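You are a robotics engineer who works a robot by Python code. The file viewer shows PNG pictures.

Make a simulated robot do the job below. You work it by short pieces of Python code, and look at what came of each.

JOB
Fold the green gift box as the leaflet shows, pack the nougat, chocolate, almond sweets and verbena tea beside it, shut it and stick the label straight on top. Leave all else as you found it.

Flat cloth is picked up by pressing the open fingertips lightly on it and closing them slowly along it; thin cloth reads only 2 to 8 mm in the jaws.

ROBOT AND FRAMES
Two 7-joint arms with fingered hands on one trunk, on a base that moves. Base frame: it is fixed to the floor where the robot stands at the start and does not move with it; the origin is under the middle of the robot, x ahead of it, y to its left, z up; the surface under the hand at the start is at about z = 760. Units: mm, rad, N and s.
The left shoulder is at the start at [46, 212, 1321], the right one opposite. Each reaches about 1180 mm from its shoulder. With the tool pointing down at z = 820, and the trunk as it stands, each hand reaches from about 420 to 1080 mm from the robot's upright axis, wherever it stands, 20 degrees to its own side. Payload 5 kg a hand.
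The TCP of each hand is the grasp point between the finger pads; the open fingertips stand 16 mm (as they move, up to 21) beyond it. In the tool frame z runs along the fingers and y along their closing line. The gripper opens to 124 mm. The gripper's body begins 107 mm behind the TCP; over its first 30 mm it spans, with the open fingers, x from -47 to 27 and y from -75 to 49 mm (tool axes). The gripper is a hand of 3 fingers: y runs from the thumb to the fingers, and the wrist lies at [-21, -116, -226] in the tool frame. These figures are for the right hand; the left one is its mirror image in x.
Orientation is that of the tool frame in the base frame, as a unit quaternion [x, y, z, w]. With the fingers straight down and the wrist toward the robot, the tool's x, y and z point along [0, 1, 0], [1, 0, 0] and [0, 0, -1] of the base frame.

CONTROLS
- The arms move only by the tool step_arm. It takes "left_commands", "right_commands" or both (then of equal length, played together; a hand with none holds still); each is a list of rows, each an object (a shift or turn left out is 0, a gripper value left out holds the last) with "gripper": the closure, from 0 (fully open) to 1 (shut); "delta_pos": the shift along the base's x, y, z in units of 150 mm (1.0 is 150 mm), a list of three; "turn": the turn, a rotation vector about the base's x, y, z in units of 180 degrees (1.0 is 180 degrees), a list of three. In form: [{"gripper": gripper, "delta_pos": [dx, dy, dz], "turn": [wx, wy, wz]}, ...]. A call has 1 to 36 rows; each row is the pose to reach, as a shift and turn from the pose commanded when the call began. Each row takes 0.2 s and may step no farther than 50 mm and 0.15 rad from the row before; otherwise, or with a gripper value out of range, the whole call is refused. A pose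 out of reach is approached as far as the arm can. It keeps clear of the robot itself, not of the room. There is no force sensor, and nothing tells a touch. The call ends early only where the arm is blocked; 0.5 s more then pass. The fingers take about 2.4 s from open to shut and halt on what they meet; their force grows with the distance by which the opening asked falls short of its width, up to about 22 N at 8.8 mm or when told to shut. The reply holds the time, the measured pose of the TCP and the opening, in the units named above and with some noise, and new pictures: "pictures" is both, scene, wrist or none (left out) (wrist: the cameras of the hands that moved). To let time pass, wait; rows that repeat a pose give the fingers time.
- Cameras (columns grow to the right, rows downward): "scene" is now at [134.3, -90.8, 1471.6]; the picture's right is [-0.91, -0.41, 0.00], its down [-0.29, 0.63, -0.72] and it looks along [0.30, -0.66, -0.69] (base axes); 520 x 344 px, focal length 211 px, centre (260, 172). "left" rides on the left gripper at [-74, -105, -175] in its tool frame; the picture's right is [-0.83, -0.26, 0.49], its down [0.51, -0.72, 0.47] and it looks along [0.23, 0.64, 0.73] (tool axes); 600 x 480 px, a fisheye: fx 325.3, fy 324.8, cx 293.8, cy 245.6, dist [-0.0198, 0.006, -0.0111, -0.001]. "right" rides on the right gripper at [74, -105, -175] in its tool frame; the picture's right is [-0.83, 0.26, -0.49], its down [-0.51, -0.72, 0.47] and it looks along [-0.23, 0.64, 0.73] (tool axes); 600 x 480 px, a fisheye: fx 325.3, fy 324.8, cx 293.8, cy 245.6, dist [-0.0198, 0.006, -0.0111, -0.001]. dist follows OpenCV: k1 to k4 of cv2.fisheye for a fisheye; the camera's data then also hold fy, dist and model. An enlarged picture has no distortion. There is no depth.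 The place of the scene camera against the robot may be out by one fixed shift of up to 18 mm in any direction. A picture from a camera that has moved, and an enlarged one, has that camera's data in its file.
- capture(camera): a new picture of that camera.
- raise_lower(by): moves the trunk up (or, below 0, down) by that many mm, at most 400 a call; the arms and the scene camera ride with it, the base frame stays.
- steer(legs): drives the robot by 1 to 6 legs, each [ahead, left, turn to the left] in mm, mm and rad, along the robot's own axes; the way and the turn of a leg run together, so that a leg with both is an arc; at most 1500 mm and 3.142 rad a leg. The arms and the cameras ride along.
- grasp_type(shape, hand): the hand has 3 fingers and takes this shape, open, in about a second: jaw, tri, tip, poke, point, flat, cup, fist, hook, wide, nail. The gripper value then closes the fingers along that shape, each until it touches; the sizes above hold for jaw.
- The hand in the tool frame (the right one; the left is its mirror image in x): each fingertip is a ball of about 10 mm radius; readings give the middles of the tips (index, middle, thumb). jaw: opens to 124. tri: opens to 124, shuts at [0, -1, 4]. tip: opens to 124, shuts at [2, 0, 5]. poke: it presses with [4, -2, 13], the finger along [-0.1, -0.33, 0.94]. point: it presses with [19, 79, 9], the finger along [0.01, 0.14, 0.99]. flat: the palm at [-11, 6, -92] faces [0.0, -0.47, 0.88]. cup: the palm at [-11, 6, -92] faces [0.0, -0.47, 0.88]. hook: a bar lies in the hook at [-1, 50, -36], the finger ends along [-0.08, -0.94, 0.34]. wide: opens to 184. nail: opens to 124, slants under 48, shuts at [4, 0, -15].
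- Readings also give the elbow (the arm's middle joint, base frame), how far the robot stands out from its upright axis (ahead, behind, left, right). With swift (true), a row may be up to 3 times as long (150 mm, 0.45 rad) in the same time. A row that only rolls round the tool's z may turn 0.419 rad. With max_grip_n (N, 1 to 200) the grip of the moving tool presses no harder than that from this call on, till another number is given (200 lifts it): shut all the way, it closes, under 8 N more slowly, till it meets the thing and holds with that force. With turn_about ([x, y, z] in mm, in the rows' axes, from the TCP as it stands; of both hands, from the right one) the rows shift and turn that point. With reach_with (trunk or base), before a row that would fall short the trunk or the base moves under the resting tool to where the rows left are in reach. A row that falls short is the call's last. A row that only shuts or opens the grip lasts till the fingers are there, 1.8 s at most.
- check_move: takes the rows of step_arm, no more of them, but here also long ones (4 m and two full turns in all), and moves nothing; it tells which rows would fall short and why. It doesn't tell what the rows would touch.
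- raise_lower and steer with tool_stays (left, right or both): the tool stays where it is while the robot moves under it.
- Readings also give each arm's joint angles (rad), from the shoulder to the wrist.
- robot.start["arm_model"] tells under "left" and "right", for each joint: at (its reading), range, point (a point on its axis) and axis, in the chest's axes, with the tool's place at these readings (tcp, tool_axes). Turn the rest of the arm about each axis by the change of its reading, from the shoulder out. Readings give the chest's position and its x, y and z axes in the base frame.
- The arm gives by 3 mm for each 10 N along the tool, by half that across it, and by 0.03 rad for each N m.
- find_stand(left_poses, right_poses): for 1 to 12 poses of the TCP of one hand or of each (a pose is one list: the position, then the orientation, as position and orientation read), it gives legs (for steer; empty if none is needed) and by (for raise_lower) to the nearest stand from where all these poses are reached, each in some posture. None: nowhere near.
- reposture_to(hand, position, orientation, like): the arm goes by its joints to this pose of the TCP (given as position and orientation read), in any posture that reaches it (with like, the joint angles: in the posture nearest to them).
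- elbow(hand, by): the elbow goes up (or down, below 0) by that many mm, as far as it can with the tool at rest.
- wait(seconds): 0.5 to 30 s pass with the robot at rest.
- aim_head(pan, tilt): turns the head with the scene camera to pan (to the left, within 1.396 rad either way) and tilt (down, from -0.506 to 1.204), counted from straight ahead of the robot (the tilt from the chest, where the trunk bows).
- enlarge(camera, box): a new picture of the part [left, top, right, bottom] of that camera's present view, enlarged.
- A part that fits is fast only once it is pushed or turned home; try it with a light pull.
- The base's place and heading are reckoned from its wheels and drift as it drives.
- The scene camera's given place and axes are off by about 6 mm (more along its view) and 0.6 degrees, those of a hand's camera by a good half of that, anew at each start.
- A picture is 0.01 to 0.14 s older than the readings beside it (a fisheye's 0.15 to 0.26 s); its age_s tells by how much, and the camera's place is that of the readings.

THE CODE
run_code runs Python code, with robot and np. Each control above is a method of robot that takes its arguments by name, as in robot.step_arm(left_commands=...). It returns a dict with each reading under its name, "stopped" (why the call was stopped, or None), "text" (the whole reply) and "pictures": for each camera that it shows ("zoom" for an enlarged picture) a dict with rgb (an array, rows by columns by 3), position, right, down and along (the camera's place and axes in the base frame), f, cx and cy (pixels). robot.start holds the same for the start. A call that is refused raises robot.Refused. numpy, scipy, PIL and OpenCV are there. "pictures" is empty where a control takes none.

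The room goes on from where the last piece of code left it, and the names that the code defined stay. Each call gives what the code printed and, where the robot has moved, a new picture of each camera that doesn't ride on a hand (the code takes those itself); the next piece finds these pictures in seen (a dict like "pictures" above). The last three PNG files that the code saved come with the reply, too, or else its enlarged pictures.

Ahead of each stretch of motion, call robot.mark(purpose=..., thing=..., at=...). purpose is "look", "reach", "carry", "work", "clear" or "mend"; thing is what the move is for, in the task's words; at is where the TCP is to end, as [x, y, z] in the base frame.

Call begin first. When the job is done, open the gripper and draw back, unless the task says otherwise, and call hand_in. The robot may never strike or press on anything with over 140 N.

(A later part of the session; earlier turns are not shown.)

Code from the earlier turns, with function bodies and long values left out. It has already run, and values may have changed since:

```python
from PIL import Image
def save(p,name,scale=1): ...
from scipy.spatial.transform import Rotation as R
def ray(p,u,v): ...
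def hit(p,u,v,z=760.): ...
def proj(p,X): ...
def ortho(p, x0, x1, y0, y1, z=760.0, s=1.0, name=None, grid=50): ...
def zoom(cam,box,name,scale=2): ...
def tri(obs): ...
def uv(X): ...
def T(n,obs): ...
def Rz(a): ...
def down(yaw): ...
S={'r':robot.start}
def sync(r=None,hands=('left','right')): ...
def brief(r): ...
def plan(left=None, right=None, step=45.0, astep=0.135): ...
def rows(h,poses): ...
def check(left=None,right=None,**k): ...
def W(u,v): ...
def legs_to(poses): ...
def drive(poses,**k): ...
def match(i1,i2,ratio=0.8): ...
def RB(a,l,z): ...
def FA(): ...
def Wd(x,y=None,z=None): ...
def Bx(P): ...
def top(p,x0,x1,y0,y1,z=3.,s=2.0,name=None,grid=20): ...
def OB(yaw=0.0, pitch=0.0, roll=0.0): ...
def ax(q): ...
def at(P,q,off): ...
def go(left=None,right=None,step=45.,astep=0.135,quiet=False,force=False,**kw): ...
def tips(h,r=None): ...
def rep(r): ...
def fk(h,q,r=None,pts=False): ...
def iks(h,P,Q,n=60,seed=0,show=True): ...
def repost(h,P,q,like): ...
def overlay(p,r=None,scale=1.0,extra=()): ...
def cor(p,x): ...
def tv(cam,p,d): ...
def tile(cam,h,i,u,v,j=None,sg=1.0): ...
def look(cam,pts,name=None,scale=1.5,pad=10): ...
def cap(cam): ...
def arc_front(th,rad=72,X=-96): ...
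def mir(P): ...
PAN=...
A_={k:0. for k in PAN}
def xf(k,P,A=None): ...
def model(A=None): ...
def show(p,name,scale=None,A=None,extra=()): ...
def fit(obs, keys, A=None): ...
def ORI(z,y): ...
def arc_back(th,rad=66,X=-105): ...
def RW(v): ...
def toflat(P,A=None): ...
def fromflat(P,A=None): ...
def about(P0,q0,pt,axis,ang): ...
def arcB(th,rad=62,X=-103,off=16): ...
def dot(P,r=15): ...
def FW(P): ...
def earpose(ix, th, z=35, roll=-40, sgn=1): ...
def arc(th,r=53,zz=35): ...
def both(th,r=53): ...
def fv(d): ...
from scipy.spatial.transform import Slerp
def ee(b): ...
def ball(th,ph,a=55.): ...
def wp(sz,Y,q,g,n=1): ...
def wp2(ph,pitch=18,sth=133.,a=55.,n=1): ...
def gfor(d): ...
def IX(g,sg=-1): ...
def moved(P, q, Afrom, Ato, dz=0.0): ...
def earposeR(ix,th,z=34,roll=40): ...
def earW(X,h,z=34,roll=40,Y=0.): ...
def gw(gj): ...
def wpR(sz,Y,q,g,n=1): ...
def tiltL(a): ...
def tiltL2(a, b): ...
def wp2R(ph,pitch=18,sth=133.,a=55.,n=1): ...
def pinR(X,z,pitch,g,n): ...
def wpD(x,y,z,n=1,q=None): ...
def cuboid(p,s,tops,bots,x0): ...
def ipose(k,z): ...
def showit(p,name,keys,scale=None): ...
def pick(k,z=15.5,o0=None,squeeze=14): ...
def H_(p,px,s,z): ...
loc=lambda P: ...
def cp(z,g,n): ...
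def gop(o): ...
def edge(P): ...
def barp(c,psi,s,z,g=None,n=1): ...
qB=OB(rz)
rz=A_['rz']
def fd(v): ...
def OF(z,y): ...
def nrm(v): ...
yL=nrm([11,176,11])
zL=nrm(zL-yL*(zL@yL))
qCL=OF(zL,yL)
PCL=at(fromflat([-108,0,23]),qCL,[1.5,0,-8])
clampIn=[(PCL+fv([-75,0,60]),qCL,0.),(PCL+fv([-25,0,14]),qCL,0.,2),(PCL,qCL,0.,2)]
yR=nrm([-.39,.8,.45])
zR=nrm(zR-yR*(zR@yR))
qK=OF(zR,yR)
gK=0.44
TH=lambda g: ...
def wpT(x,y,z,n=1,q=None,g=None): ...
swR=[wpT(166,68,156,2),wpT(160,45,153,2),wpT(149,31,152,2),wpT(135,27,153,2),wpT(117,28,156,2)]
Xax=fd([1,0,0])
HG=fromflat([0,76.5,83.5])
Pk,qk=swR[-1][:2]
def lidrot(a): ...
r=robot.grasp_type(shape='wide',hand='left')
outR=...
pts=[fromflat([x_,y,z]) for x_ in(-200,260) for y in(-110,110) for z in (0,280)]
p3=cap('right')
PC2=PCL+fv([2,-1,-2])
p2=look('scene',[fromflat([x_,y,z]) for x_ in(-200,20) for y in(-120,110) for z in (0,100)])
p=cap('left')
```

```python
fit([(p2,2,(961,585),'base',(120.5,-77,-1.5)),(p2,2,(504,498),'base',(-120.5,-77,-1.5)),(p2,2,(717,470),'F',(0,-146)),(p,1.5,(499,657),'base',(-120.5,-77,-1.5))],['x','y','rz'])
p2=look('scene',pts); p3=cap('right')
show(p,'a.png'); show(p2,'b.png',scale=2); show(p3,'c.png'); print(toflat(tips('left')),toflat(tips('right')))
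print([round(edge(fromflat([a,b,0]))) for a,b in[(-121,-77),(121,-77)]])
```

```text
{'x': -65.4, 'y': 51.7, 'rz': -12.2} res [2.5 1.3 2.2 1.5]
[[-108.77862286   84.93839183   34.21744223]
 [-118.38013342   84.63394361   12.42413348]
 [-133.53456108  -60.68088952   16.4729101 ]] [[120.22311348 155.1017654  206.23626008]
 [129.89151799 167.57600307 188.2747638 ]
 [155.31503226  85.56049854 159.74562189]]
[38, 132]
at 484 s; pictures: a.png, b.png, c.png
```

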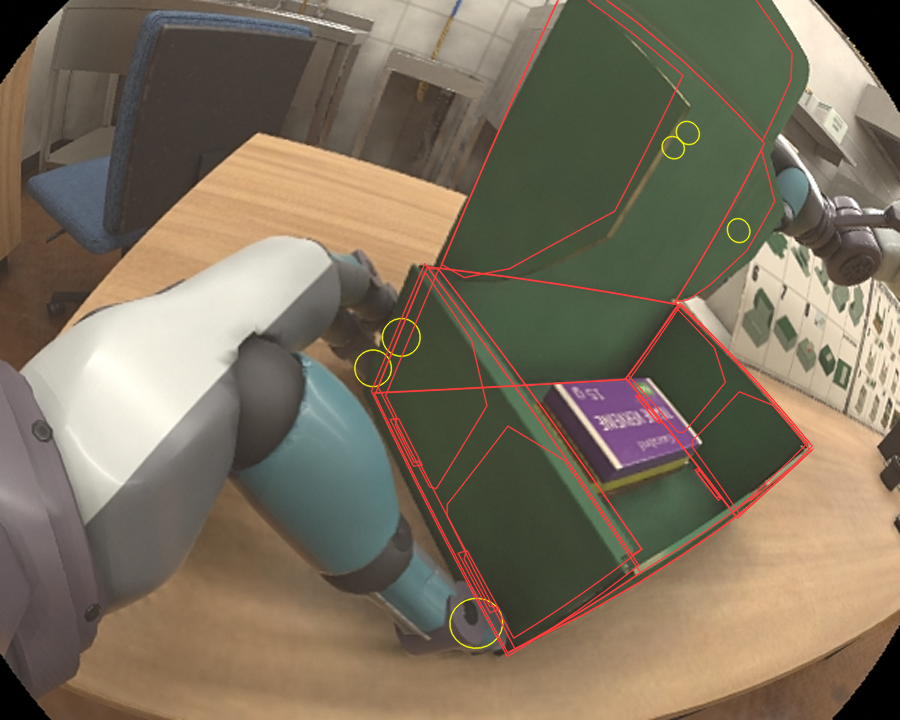

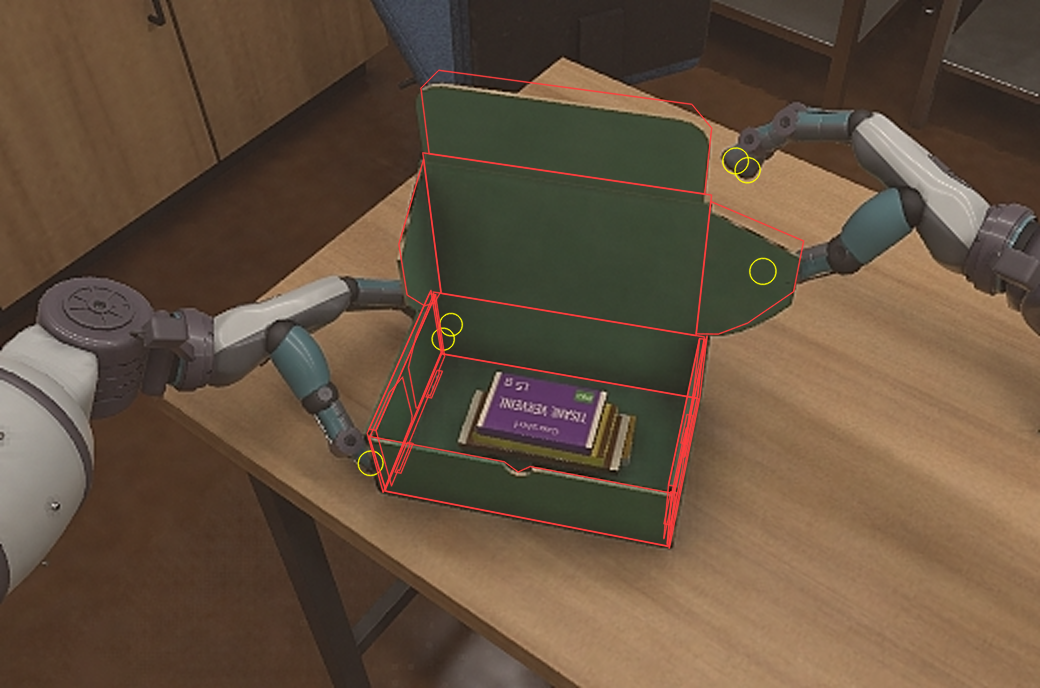

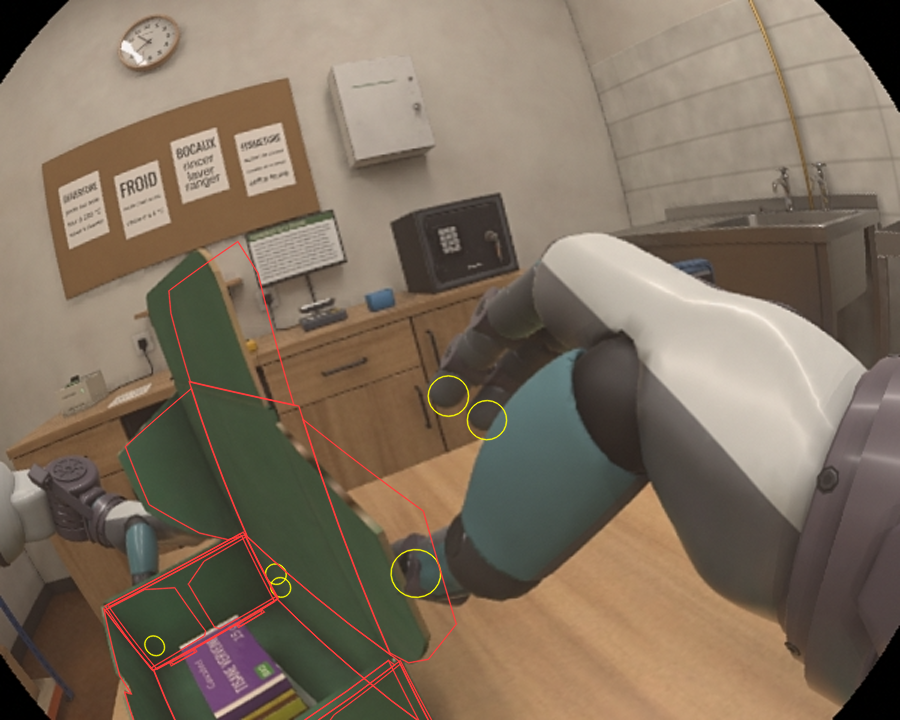

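```python
rz=A_['rz']; qK=OF(zR,yR)
qFW=OB(rz,20,0)
def fw(x,y,z,g,n=1,q=None): q=q or qFW; return (at(fromflat([x,y,z]),q,[0,0,3]),q,g,n)
robot.mark(purpose="mend",thing="gift box (hold it by its front wall)",at=fw(25,-78.5,60,1)[0].tolist())
Lp=[(PC2+fv([-22,2,16]),qCL,0.1,2),(PC2+fv([-55,-10,50]),qCL,0.25,2),fw(-165,-95,120,0.65,q=OB(rz,10,-28)),fw(-40,-86,128,0.8),fw(25,-80,105,0.8),fw(25,-79,64,0.8,2)]
go(left=Lp,right=[wpT(163,93,158),wpT(168,98,158)])
p2=look('scene',pts); p=cap('left'); p3=cap('right')
show(p,'a.png'); show(p2,'b.png',scale=2); show(p3,'c.png'); print(toflat(tips('left')),toflat(tips('right')))
```

```text
t 487.4
 left: tcp [-58.7, -30.9, 70.8] err [-0.8, 0.9, 4.0] aerr 0.1 open 36.5 tips [[-45.1, -5.1, 76.4], [-67.3, -0.6, 75.2], [-64.3, -55.8, 57.8]] elb [-433.0, -514.0, 198.0] j [0.3, 0.5, -0.75, 1.99, -0.16, -0.96, 0.78]
 right: tcp [113.6, 151.2, 183.3] err [0.8, 0.1, 2.7] aerr 0.2 open 69.0 tips [[95.6, 185.2, 207.0], [106.7, 196.4, 189.1], [120.1, 111.7, 161.7]] elb [510.0, -273.0, 477.0] j [1.33, 0.79, -1.85, 1.28, 0.68, 0.58, 1.46]
[[  31.77965032  -51.19428099   76.37444538]
 [   9.17870412  -51.53029852   75.2193164 ]
 [  23.80296036 -104.79187714   57.84878467]] [[129.03329027 164.56904884 207.01878279]
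 [137.59003167 177.86147108 189.08017393]
 [168.60391141  97.88627033 161.66910811]]
at 487 s; pictures: scene, a.png, b.png, c.png
```

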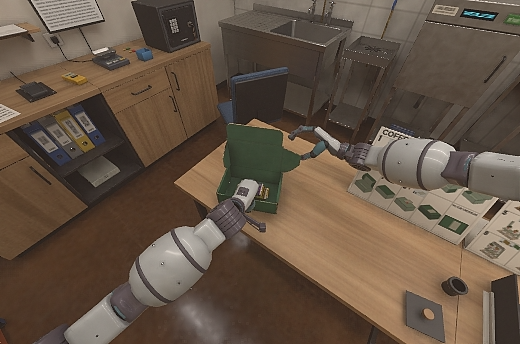

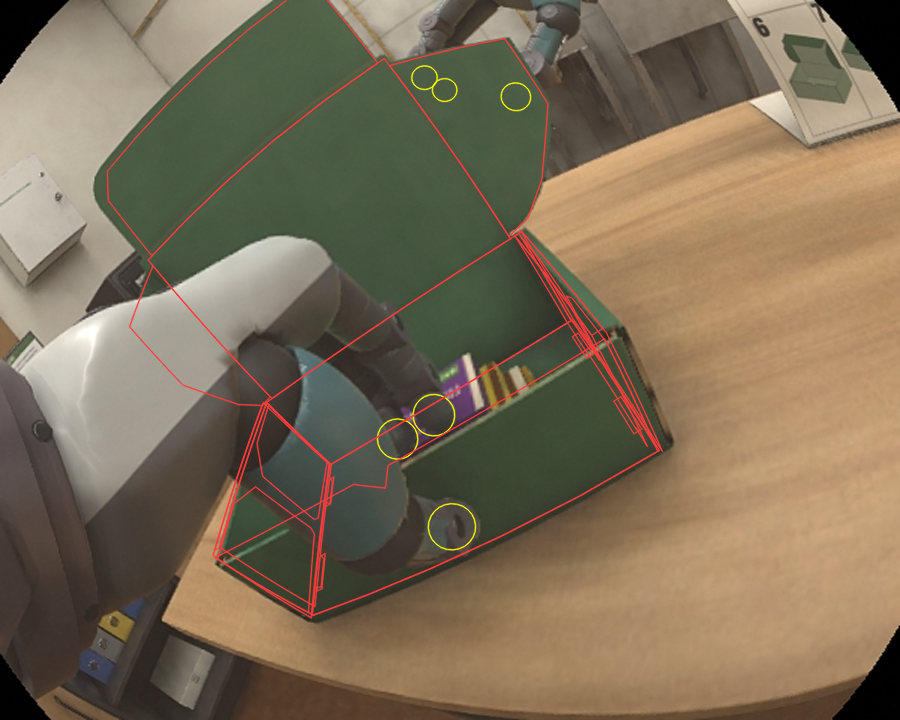

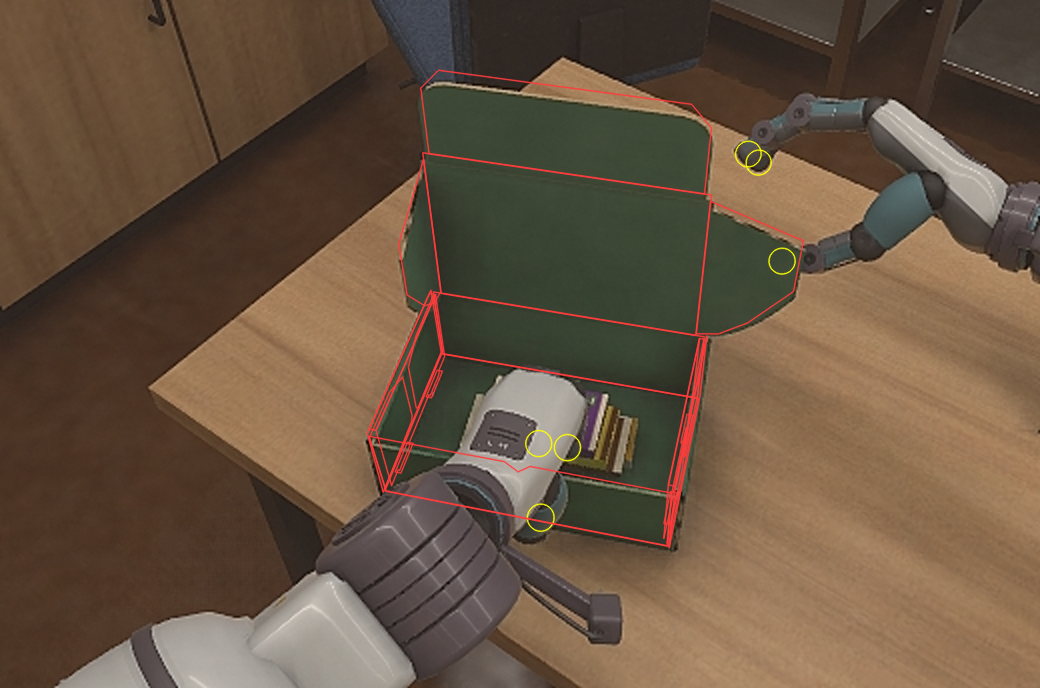

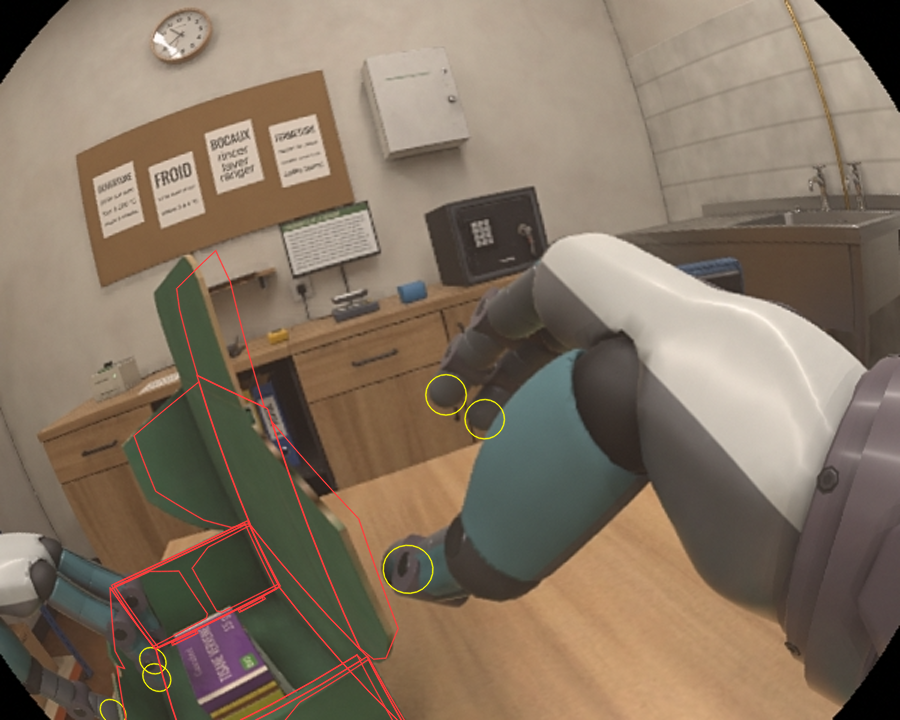

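```python
go(left=[fw(25,-79,60,1.,2),(None,None,1.,3),fw(25,-79,52.5,1.,2)],max_grip_n=30,quiet=True); print(toflat(tips('left')),S['r']['left_opening'])
swR=[wpT(166,66,154,2),wpT(160,43,151,2),wpT(149,29,150,2),wpT(135,24,151,2),wpT(118,24,153,2)]
robot.mark(purpose="work",thing="right side flap of the lid",at=swR[-1][0].tolist())
go(right=swR)
p2=look('scene',pts); p=cap('left'); p3=cap('right')
A1=dict(A_); A1.update(dR=95,lid=3,B=90)
show(p,'a.png',A=A1); show(p2,'b.png',scale=2,A=A1); show(p3,'c.png',A=A1); print(toflat(tips('left')),toflat(tips('right')))
```

```text
[[ 35.46746807 -75.17531374  55.37686192]
 [ 10.76809013 -74.79329345  57.14739576]
 [ 26.00177039 -92.86899376  50.75255064]] 4.2
t 491.7
 left: tcp [-57.7, -32.8, 58.3] err [0.1, -1.0, 3.0] aerr 0.4 open 2.3 tips [[-50.1, -27.0, 56.3], [-70.5, -22.2, 56.4], [-60.8, -42.6, 51.7]] elb [-431.0, -517.0, 194.0] j [0.29, 0.49, -0.75, 1.97, -0.17, -0.94, 0.79]
 right: tcp [49.8, 89.0, 178.1] err [1.5, -0.4, 2.5] aerr 0.4 open 71.0 tips [[31.5, 122.9, 201.7], [42.6, 134.2, 183.8], [55.8, 48.0, 156.7]] elb [527.0, -304.0, 449.0] j [1.22, 0.83, -1.72, 1.51, 0.79, 0.41, 1.23]
[[ 31.60483457 -73.63414085  56.31889435]
 [ 10.60405305 -73.27440168  56.40700261]
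 [ 24.43652141 -91.20312711  51.66636726]] [[ 79.57229655  90.1370515  201.7351648 ]
 [ 88.0951499  103.47914847 183.81731283]
 [119.18799147  21.97851546 156.68684984]]
at 492 s; pictures: scene, a.png, b.png, c.png
```

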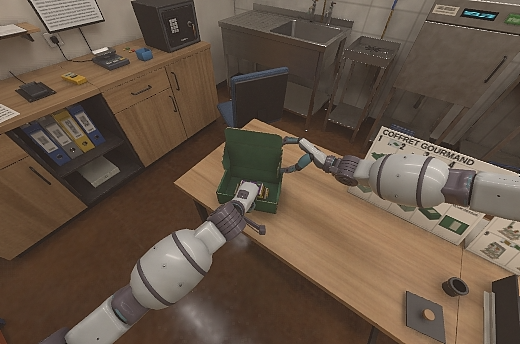

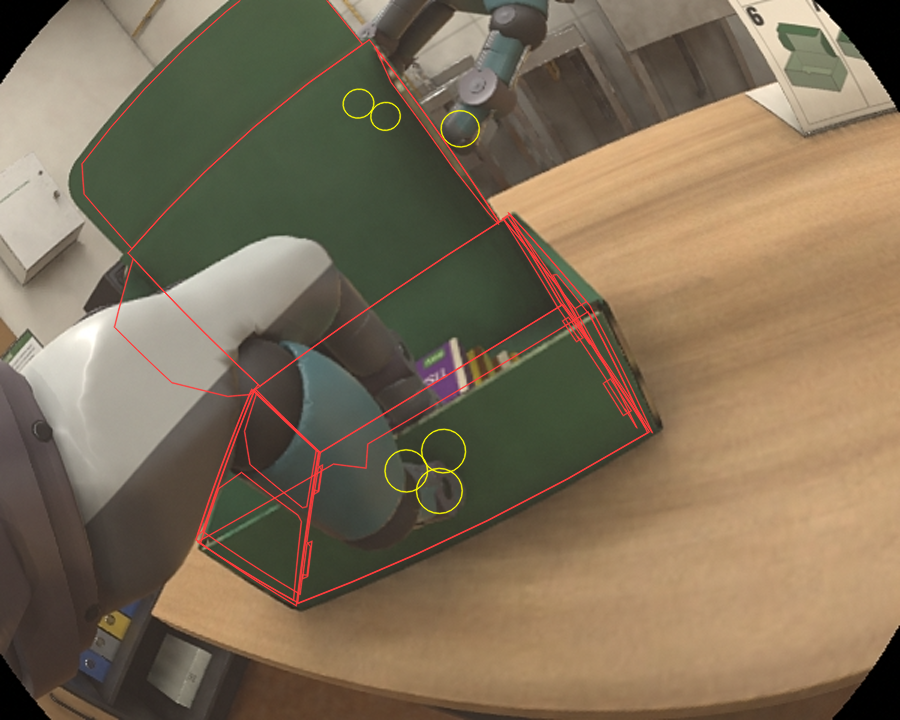

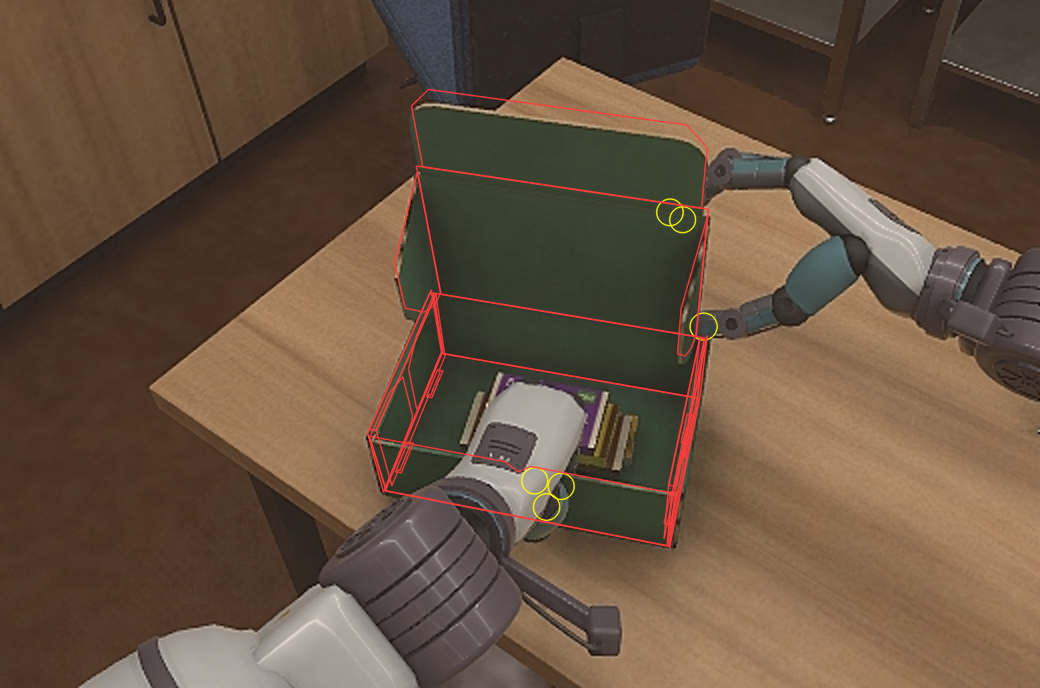

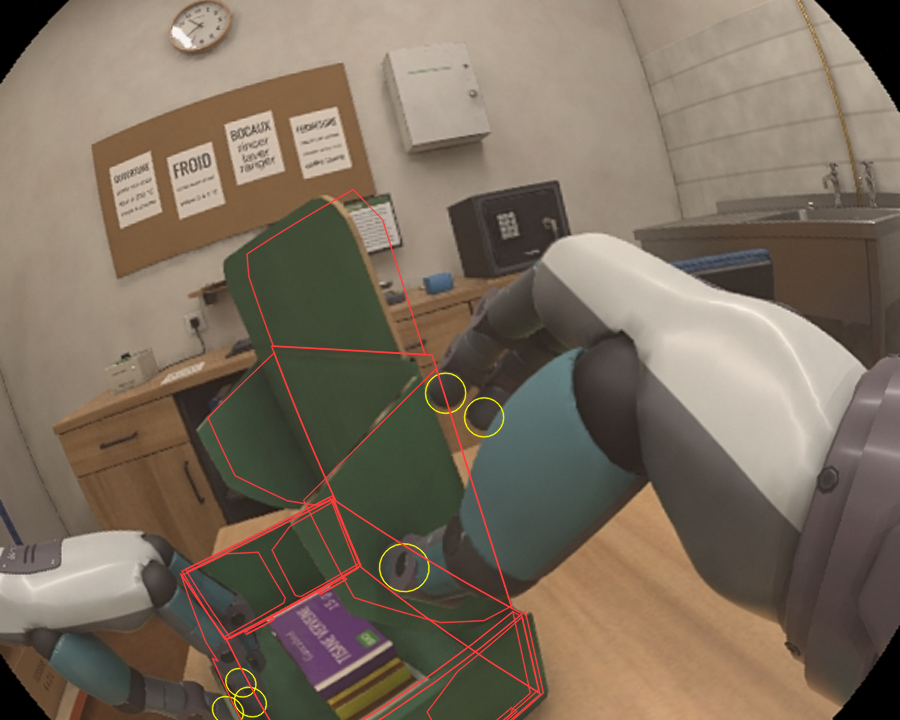

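```python
Xax=fd([1,0,0]); HG=fromflat([0,76,83.5]); Pk,qk=swR[-1][:2]
robot.mark(purpose="work",thing="lid of the gift box",at=lidrot(44)[0].tolist())
go(right=[lidrot(3)+(gK,2),lidrot(26)+(gK,5)],left=[fw(25,-79,46,1.,2)])
p2=look('scene',pts); p=cap('left'); p3=cap('right')
A1=dict(A_); A1.update(dR=95,lid=28,B=90)
show(p,'a.png',A=A1); show(p2,'b.png',scale=2,A=A1); show(p3,'c.png',A=A1); print(toflat(tips('left')),toflat(tips('right')))
```

```text
t 493.6
 left: tcp [-58.6, -32.8, 56.0] err [-0.7, -0.9, 7.2] aerr 0.2 open 3.0 tips [[-48.9, -27.9, 54.9], [-71.9, -22.3, 55.3], [-60.4, -41.1, 49.9]] elb [-431.0, -520.0, 193.0] j [0.29, 0.49, -0.74, 1.96, -0.17, -0.94, 0.79]
 right: tcp [40.7, 51.5, 161.5] err [0.7, 0.1, 1.9] aerr 0.6 open 69.9 tips [[20.5, 74.3, 196.0], [32.4, 90.1, 185.2], [50.0, 26.1, 124.4]] elb [529.0, -356.0, 384.0] j [0.94, 0.85, -1.45, 1.57, 0.78, 0.5, 0.67]
[[ 32.90369696 -74.31696317  54.92929142]
 [  9.30250211 -73.64942709  55.31399523]
 [ 24.53273198 -89.64635287  49.93361759]] [[ 79.18623797  40.26030506 196.00844219]
 [ 87.44690806  58.28036345 185.206182  ]
 [118.13048212  -0.61628437 124.36390098]]
at 494 s; pictures: scene, a.png, b.png, c.png
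```

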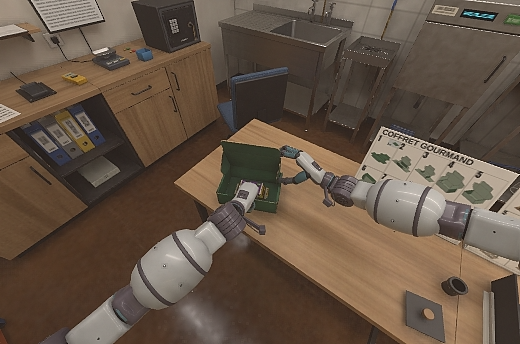

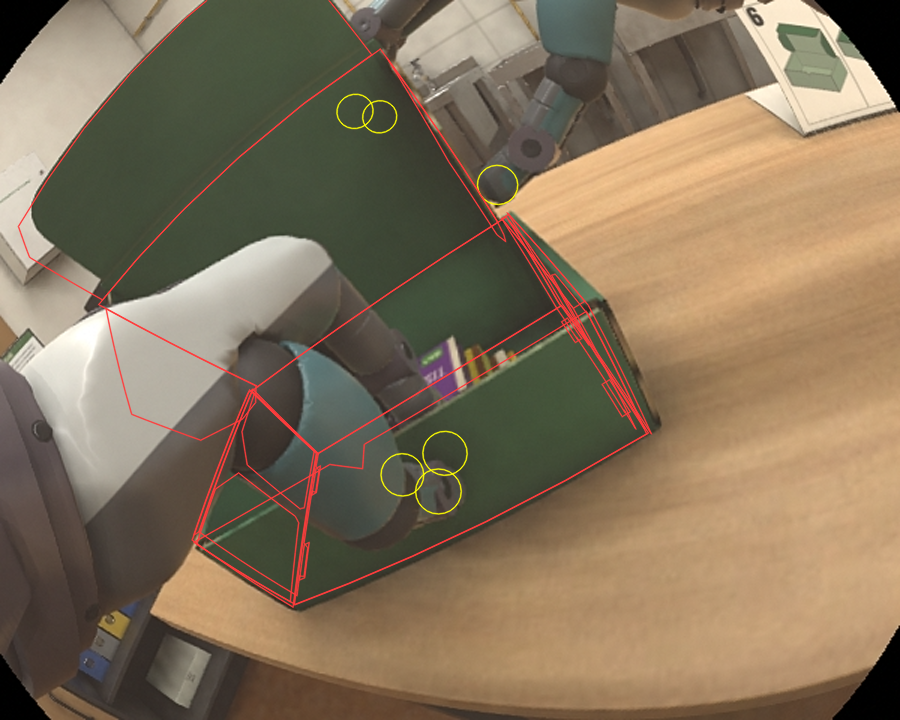

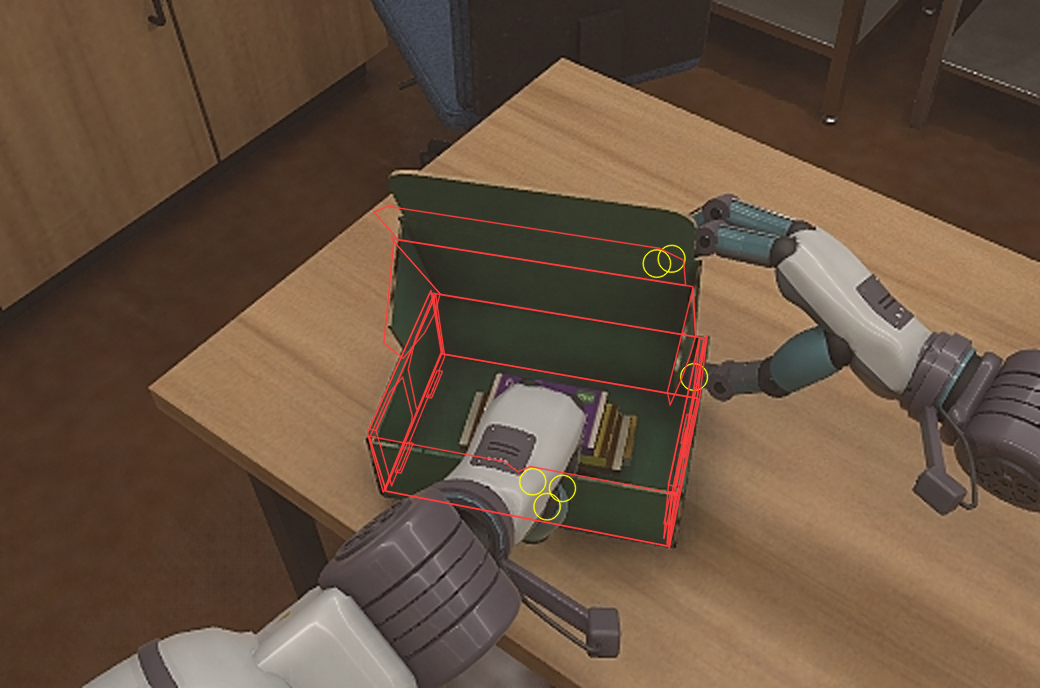

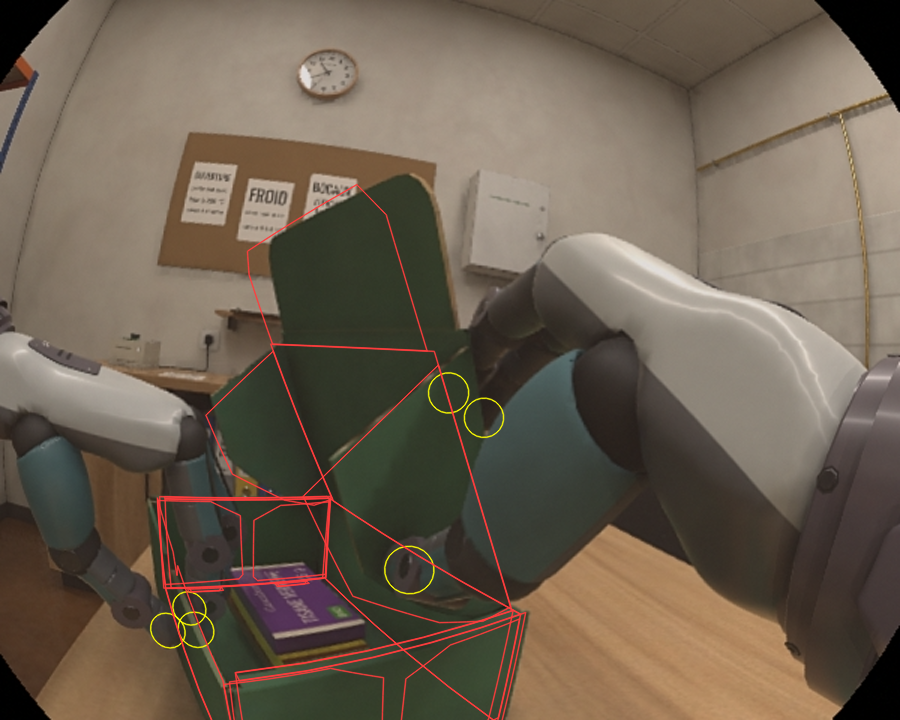

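```python
pa=look('left',[fromflat([x_,y,z]) for x_ in(100,125) for y in(15,80) for z in (70,115)],pad=3); Image.fromarray(pa['rgb']).resize((900,900)).save('a.png')
pb=look('right',[fromflat([x_,y,z]) for x_ in(-125,-100) for y in(0,80) for z in (70,115)],pad=3); Image.fromarray(pb['rgb']).resize((900,900)).save('b.png')
pc=look('right',[fromflat([x_,y,z]) for x_ in(100,125) for y in(15,80) for z in (70,105)],pad=3); Image.fromarray(pc['rgb']).resize((900,900)).save('c.png')
```

```text
at 494 s; pictures: a.png, b.png, c.png
```

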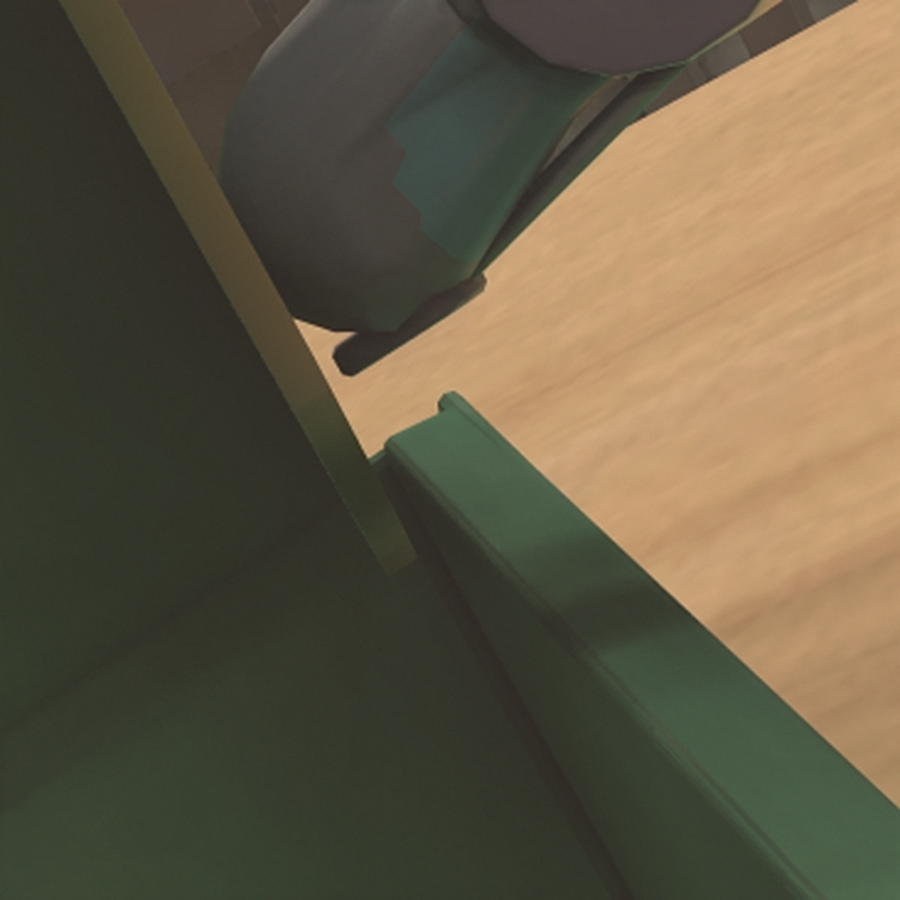

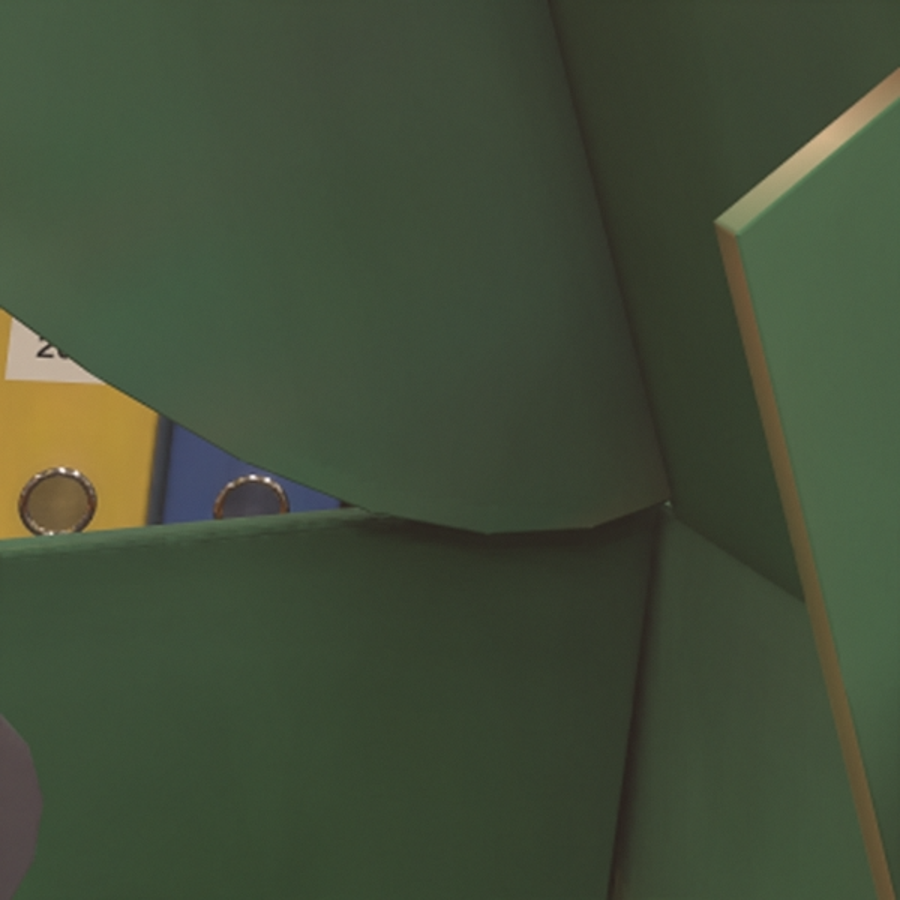

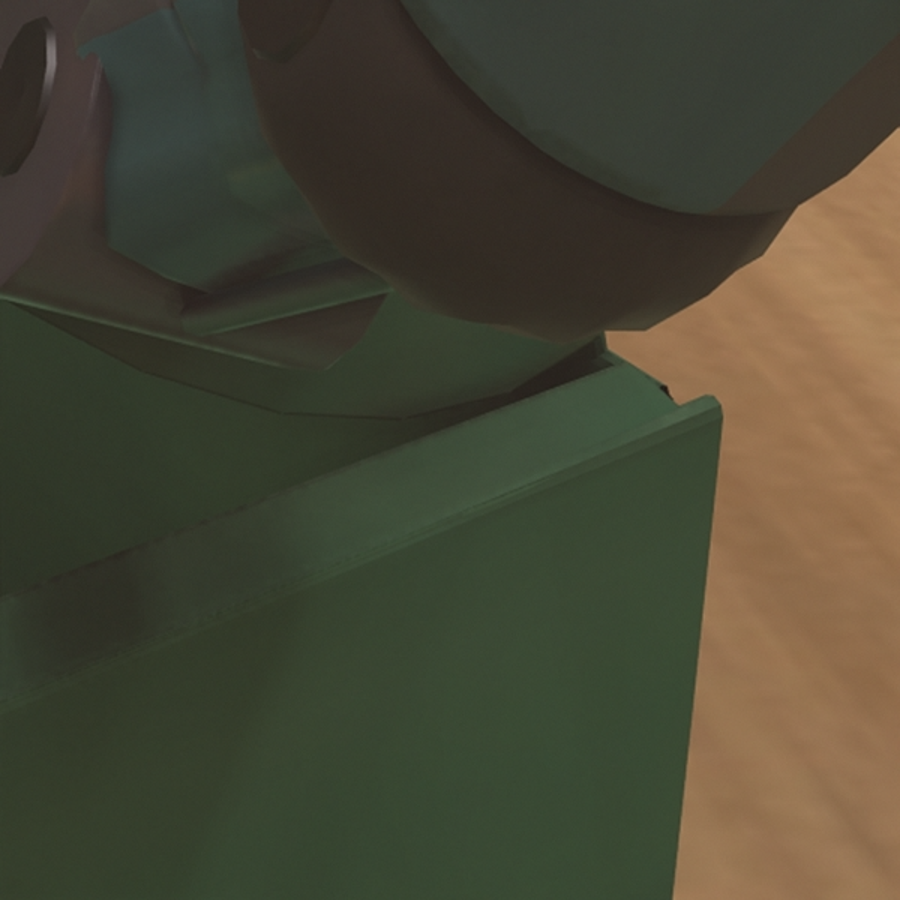

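```python
P48,q48=lidrot(46); P48=P48+fv([20,0,0])
go(right=[lidrot(40)+(gK,3),(P48,q48,gK,3)])
print(toflat(tips('right')))
HY,HZ=76.,83.5
def fu(X,f,u): return np.array([X,HY-f,HZ+u])
def lidpose(lam,h,X,q,g):
    # the lower of index and middle touches the lid's outer face at h from the hinge
    l=np.radians(lam); n=np.array([0,np.cos(l),np.sin(l)]); c=fu(X,h*np.sin(l),h*np.cos(l))+11.5*n
    P=at(fromflat(c),q,IX(g,1)); m=toflat(Bx(P+q.apply([-16,71-60*g,4.5]))); d=(m-c)@n
    if d<0: P=P+fv(-d*n)
    return (P,q,g)
def clear(P,q,g,A):
    # least distance of the thumb and the hand's body from the panels
    T=[(TH(g)*(1-t)+np.array([-3,-42,-90])*t,10+12*t) for t in np.linspace(0,1,7)]+[(np.array([-5,0,-125]),35),(np.array([74,-105,-175]),22),(np.array([-21,-116,-226]),58)]
    best=(1e9,None)
    for k in ('tuck','lid','SR','F','dR'):
        poly=np.array(PAN[k][1]); lo,hi=poly.min(0),poly.max(0); G=np.array([(a,b) for a in np.linspace(lo[0],hi[0],25) for b in np.linspace(lo[1],hi[1],16)])
        W_=Wd(xf(k,G,A))
        for i,(o,r_) in enumerate(T):
            d=np.linalg.norm(W_-(P+q.apply(o)),axis=1).min()-r_
            if d<best[0]: best=(round(d,1),k,i)
    return best,round(min((P+q.apply(o))[2]-761-r_ for o,r_ in T))
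qV=OB(rz-5,-6,0); sl2=Slerp([0,1],R.concatenate([q48,qV]))
close2=[]
for lam,t,X,g,h in [(49,.1,99,.38,118),(55,.25,99,.3,118),(61,.42,98,.2,118),(67,.6,96,.1,118),(73,.76,92,0.,118),(79,.9,80,0.,116),(85,1.,60,0.,112)]:
    w=lidpose(lam,h,X,sl2(t),g); close2.append(w+(2,)); A2=dict(A_); A2.update(lid=lam,B=90,dR=90)
    print(lam,toflat(Bx(w[0]+w[1].apply(TH(g)))).round(),toflat(Bx(w[0]+w[1].apply([-16,71-60*g,4.5]))).round(),clear(*w,A2))
p2=look('scene',pts); A1.update(lid=43,dR=90); show(p2,'b.png',scale=2,A=A1); p=cap('left'); show(p,'a.png',A=A1)
```

```text
t 495.4
 left: tcp [-58.4, -32.6, 56.0] err [-0.5, -0.8, 7.2] aerr 0.2 open 3.0 tips [[-48.8, -27.7, 54.9], [-71.7, -22.1, 55.3], [-60.2, -40.9, 49.9]] elb [-431.0, -520.0, 193.0] j [0.29, 0.49, -0.74, 1.96, -0.17, -0.94, 0.79]
 right: tcp [53.5, 25.1, 140.4] err [-1.2, 0.1, 3.8] aerr 0.3 open 69.5 tips [[30.5, 35.1, 179.0], [42.9, 53.6, 175.0], [65.7, 12.8, 98.9]] elb [531.0, -383.0, 357.0] j [0.83, 0.85, -1.4, 1.54, 0.69, 0.69, 0.36]
[[ 97.237779     4.04400124 178.97067895]
 [105.38122947  24.72984226 175.04255019]
 [136.30805864 -10.25836941  98.88937375]]
49 [144. -33.  89.] [109.  17. 166.] ((np.float64(15.9), 'SR', 0), 78)
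55 [151. -66.  84.] [113.   6. 155.] ((np.float64(22.2), 'SR', 0), 73)
61 [ 152. -104.   85.] [116.  -6. 145.] ((np.float64(32.9), 'SR', 0), 74)
67 [ 143. -140.   96.] [118. -17. 135.] ((np.float64(40.2), 'tuck', 4), 85)
73 [ 125. -169.  109.] [116. -27. 127.] ((np.float64(20.3), 'tuck', 3), 98)
79 [  93. -177.  119.] [105. -34. 117.] ((np.float64(18.0), 'tuck', 1), 108)
85 [  57. -176.  121.] [ 85. -36. 105.] ((np.float64(24.8), 'tuck', 0), 110)
at 495 s; pictures: scene, b.png, a.png
```

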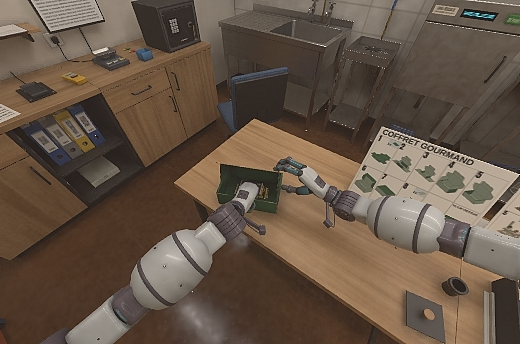

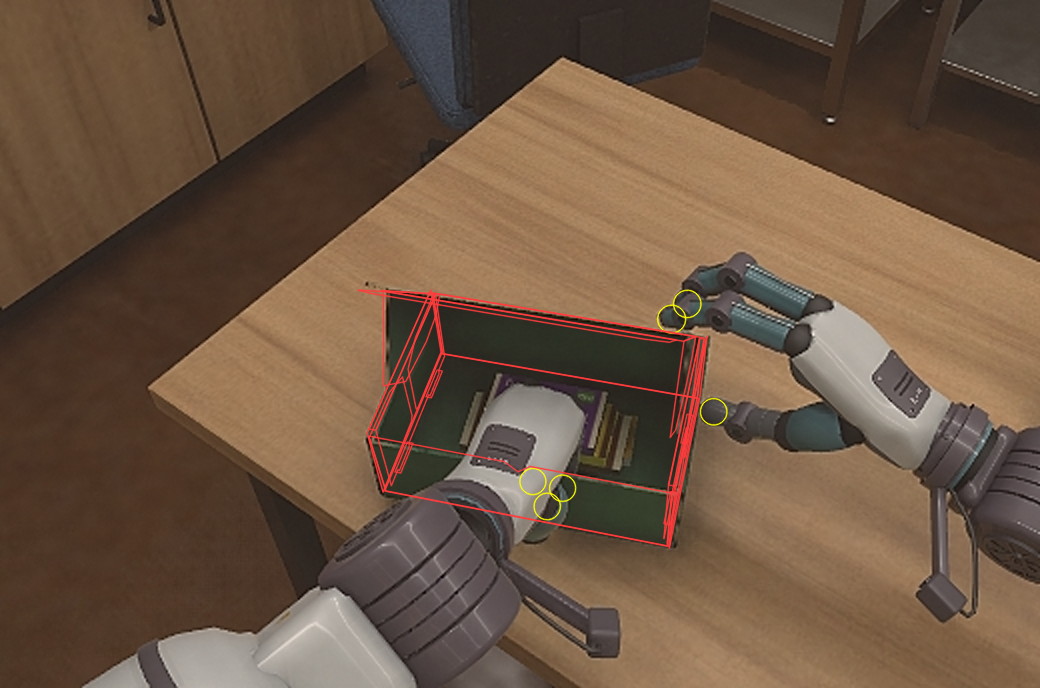

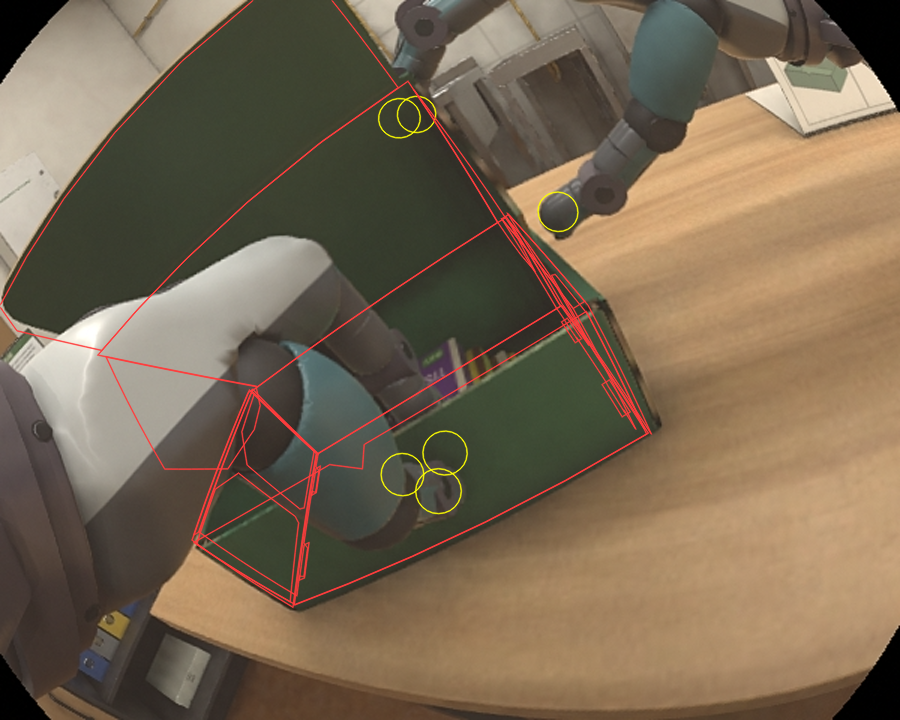

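```python
import inspect
print(A_,A1)
print(len(close2))
for c in close2: print([np.round(toflat(Bx(c[0])),1)], c[2:])
```

```text
{'base': 0.0, 'F': 87.5, 'B': 89, 'lid': -1.5, 'tuck': 0.0, 'eFR': 90, 'eBR': 90, 'dR': 0.0, 'SR': 90, 'PR': 90, 'IR': 90, 'eFL': 90, 'eBL': 90, 'dL': 92, 'SL': 90, 'PL': 90, 'IL': 90, 'x': -65.36924964760848, 'y': 51.69002080854605, 'rz': -12.215743999546413, 'z': 0, 'rx': 0, 'ry': 0} {'base': 0.0, 'F': 87.5, 'B': 90, 'lid': 43, 'tuck': 0.0, 'eFR': 90, 'eBR': 90, 'dR': 90, 'SR': 90, 'PR': 90, 'IR': 90, 'eFL': 90, 'eBL': 90, 'dL': 92, 'SL': 90, 'PL': 90, 'IL': 90, 'x': -65.36924964760848, 'y': 51.69002080854605, 'rz': -12.215743999546413, 'z': 0, 'rx': 0, 'ry': 0}
7
[array([126.1, -16.3, 131.3])] (0.38, 2)
[array([129.7, -37.6, 124.6])] (0.3, 2)
[array([129.9, -60.8, 120.6])] (0.2, 2)
[array([124.3, -82.3, 121.5])] (0.1, 2)
[array([112.9, -99.7, 123.4])] (0.0, 2)
[array([  90.8, -105. ,  122.5])] (0.0, 2)
[array([  62.7, -104.2,  116.7])] (0.0, 2)
at 495 s; pictures: none, as the robot has not moved
```

```python
rep(S['r'])
ps=look('scene',pts,pad=15); show(ps,'a.png',A=A1)
pl=cap('left'); pr=cap('right')
Image.fromarray(pl['rgb']).resize((900,720)).save('b.png'); Image.fromarray(pr['rgb']).resize((900,720)).save('c.png')
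print(pts); print(PAN)
```

```text
t 495.4
 left: tcp [-58.4, -32.6, 56.0] err [-0.5, -0.8, 7.2] aerr 0.2 open 3.0 tips [[-48.8, -27.7, 54.9], [-71.7, -22.1, 55.3], [-60.2, -40.9, 49.9]] elb [-431.0, -520.0, 193.0] j [0.29, 0.49, -0.74, 1.96, -0.17, -0.94, 0.79]
 right: tcp [53.5, 25.1, 140.4] err [-1.2, 0.1, 3.8] aerr 0.3 open 69.5 tips [[30.5, 35.1, 179.0], [42.9, 53.6, 175.0], [65.7, 12.8, 98.9]] elb [531.0, -383.0, 357.0] j [0.83, 0.85, -1.4, 1.54, 0.69, 0.69, 0.36]
[array([-310.91651307,   13.75856812,    0.        ]), array([-310.91651307,   13.75856812,  280.        ]), array([-245.92914217,  223.94096896,    0.        ]), array([-245.92914217,  223.94096896,  280.        ]), array([ 128.5557796 , -122.12411649,    0.        ]), array([ 128.5557796 , -122.12411649,  280.        ]), array([193.5431505 ,  88.05828435,   0.        ]), array([193.5431505 ,  88.05828435, 280.        ])]
{'base': (None, [(-118, -75.5), (118, -75.5), (118, 75.5), (-118, 75.5)], None, None), 'F': ('base', [(-117, -75.5), (117, -75.5), (117, -157), (10, -157), (0, -146), (-10, -157), (-117, -157)], (0, -75.5), (-1, 0)), 'B': ('base', [(-117, 75.5), (117, 75.5), (117, 156), (-117, 156)], (0, 75.5), (1, 0)), 'lid': ('B', [(-110, 156), (110, 156), (110, 304), (-110, 304)], (0, 156), (1, 0)), 'tuck': ('lid', [(-105, 304), (105, 304), (105, 362), (90, 379), (-90, 379), (-105, 362)], (0, 304), (1, 0)), 'eFR': ('F', [(117, -80), (184, -80), (187.6, -84), (187.6, -139.5), (162, -153), (117, -155)], (117, 0), (0, -1)), 'eBR': ('B', [(117, 80), (184, 80), (188, 84), (188, 138), (164, 151), (117, 153)], (117, 0), (0, -1)), 'dR': ('lid', [(110, 158), (128, 162), (150, 180), (181, 222), (181, 274), (110, 298)], (110, 0), (0, -1)), 'SR': ('base', [(119, -77), (201, -77), (201, 77), (119, 77)], (119, 0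), (0, -1)), 'PR': ('SR', [(201, -73), (206.5, -73), (206.5, 73), (201, 73)], (201, 0), (0, -1)), 'IR': ('PR', [(206.5, -73), (286, -71), (286, -55), (290, -53), (290, -28), (286, -26), (286, 26), (290, 28), (290, 53), (286, 55), (286, 71), (206.5, 73)], (206.5, 0), (0, -1)), 'eFL': ('F', [(-117, -80), (-184, -80), (-187.6, -84), (-187.6, -139.5), (-162, -153), (-117, -155)], (-117, 0), (0, 1)), 'eBL': ('B', [(-117, 80), (-184, 80), (-188, 84), (-188, 138), (-164, 151), (-117, 153)], (-117, 0), (0, 1)), 'dL': ('lid', [(-110, 158), (-128, 162), (-150, 180), (-181, 222), (-181, 274), (-110, 298)], (-110, 0), (0, 1)), 'SL': ('base', [(-119, -77), (-201, -77), (-201, 77), (-119, 77)], (-119, 0), (0, 1)), 'PL': ('SL', [(-201, -73), (-206.5, -73), (-206.5, 73), (-201, 73)], (-201, 0), (0, 1)), 'IL': ('PL', [(-206.5, -73), (-286, -71), (-286, -55), (-290, -53), (-290, -28), (-286, -26), (-286, 26), (-290, 28), (-290, 53), (-286, 55), (-286, 71), (-206.5, 73)], (-206.5, 0), (0, 1))}
at 495 s; pictures: a.png, b.png, c.png
```

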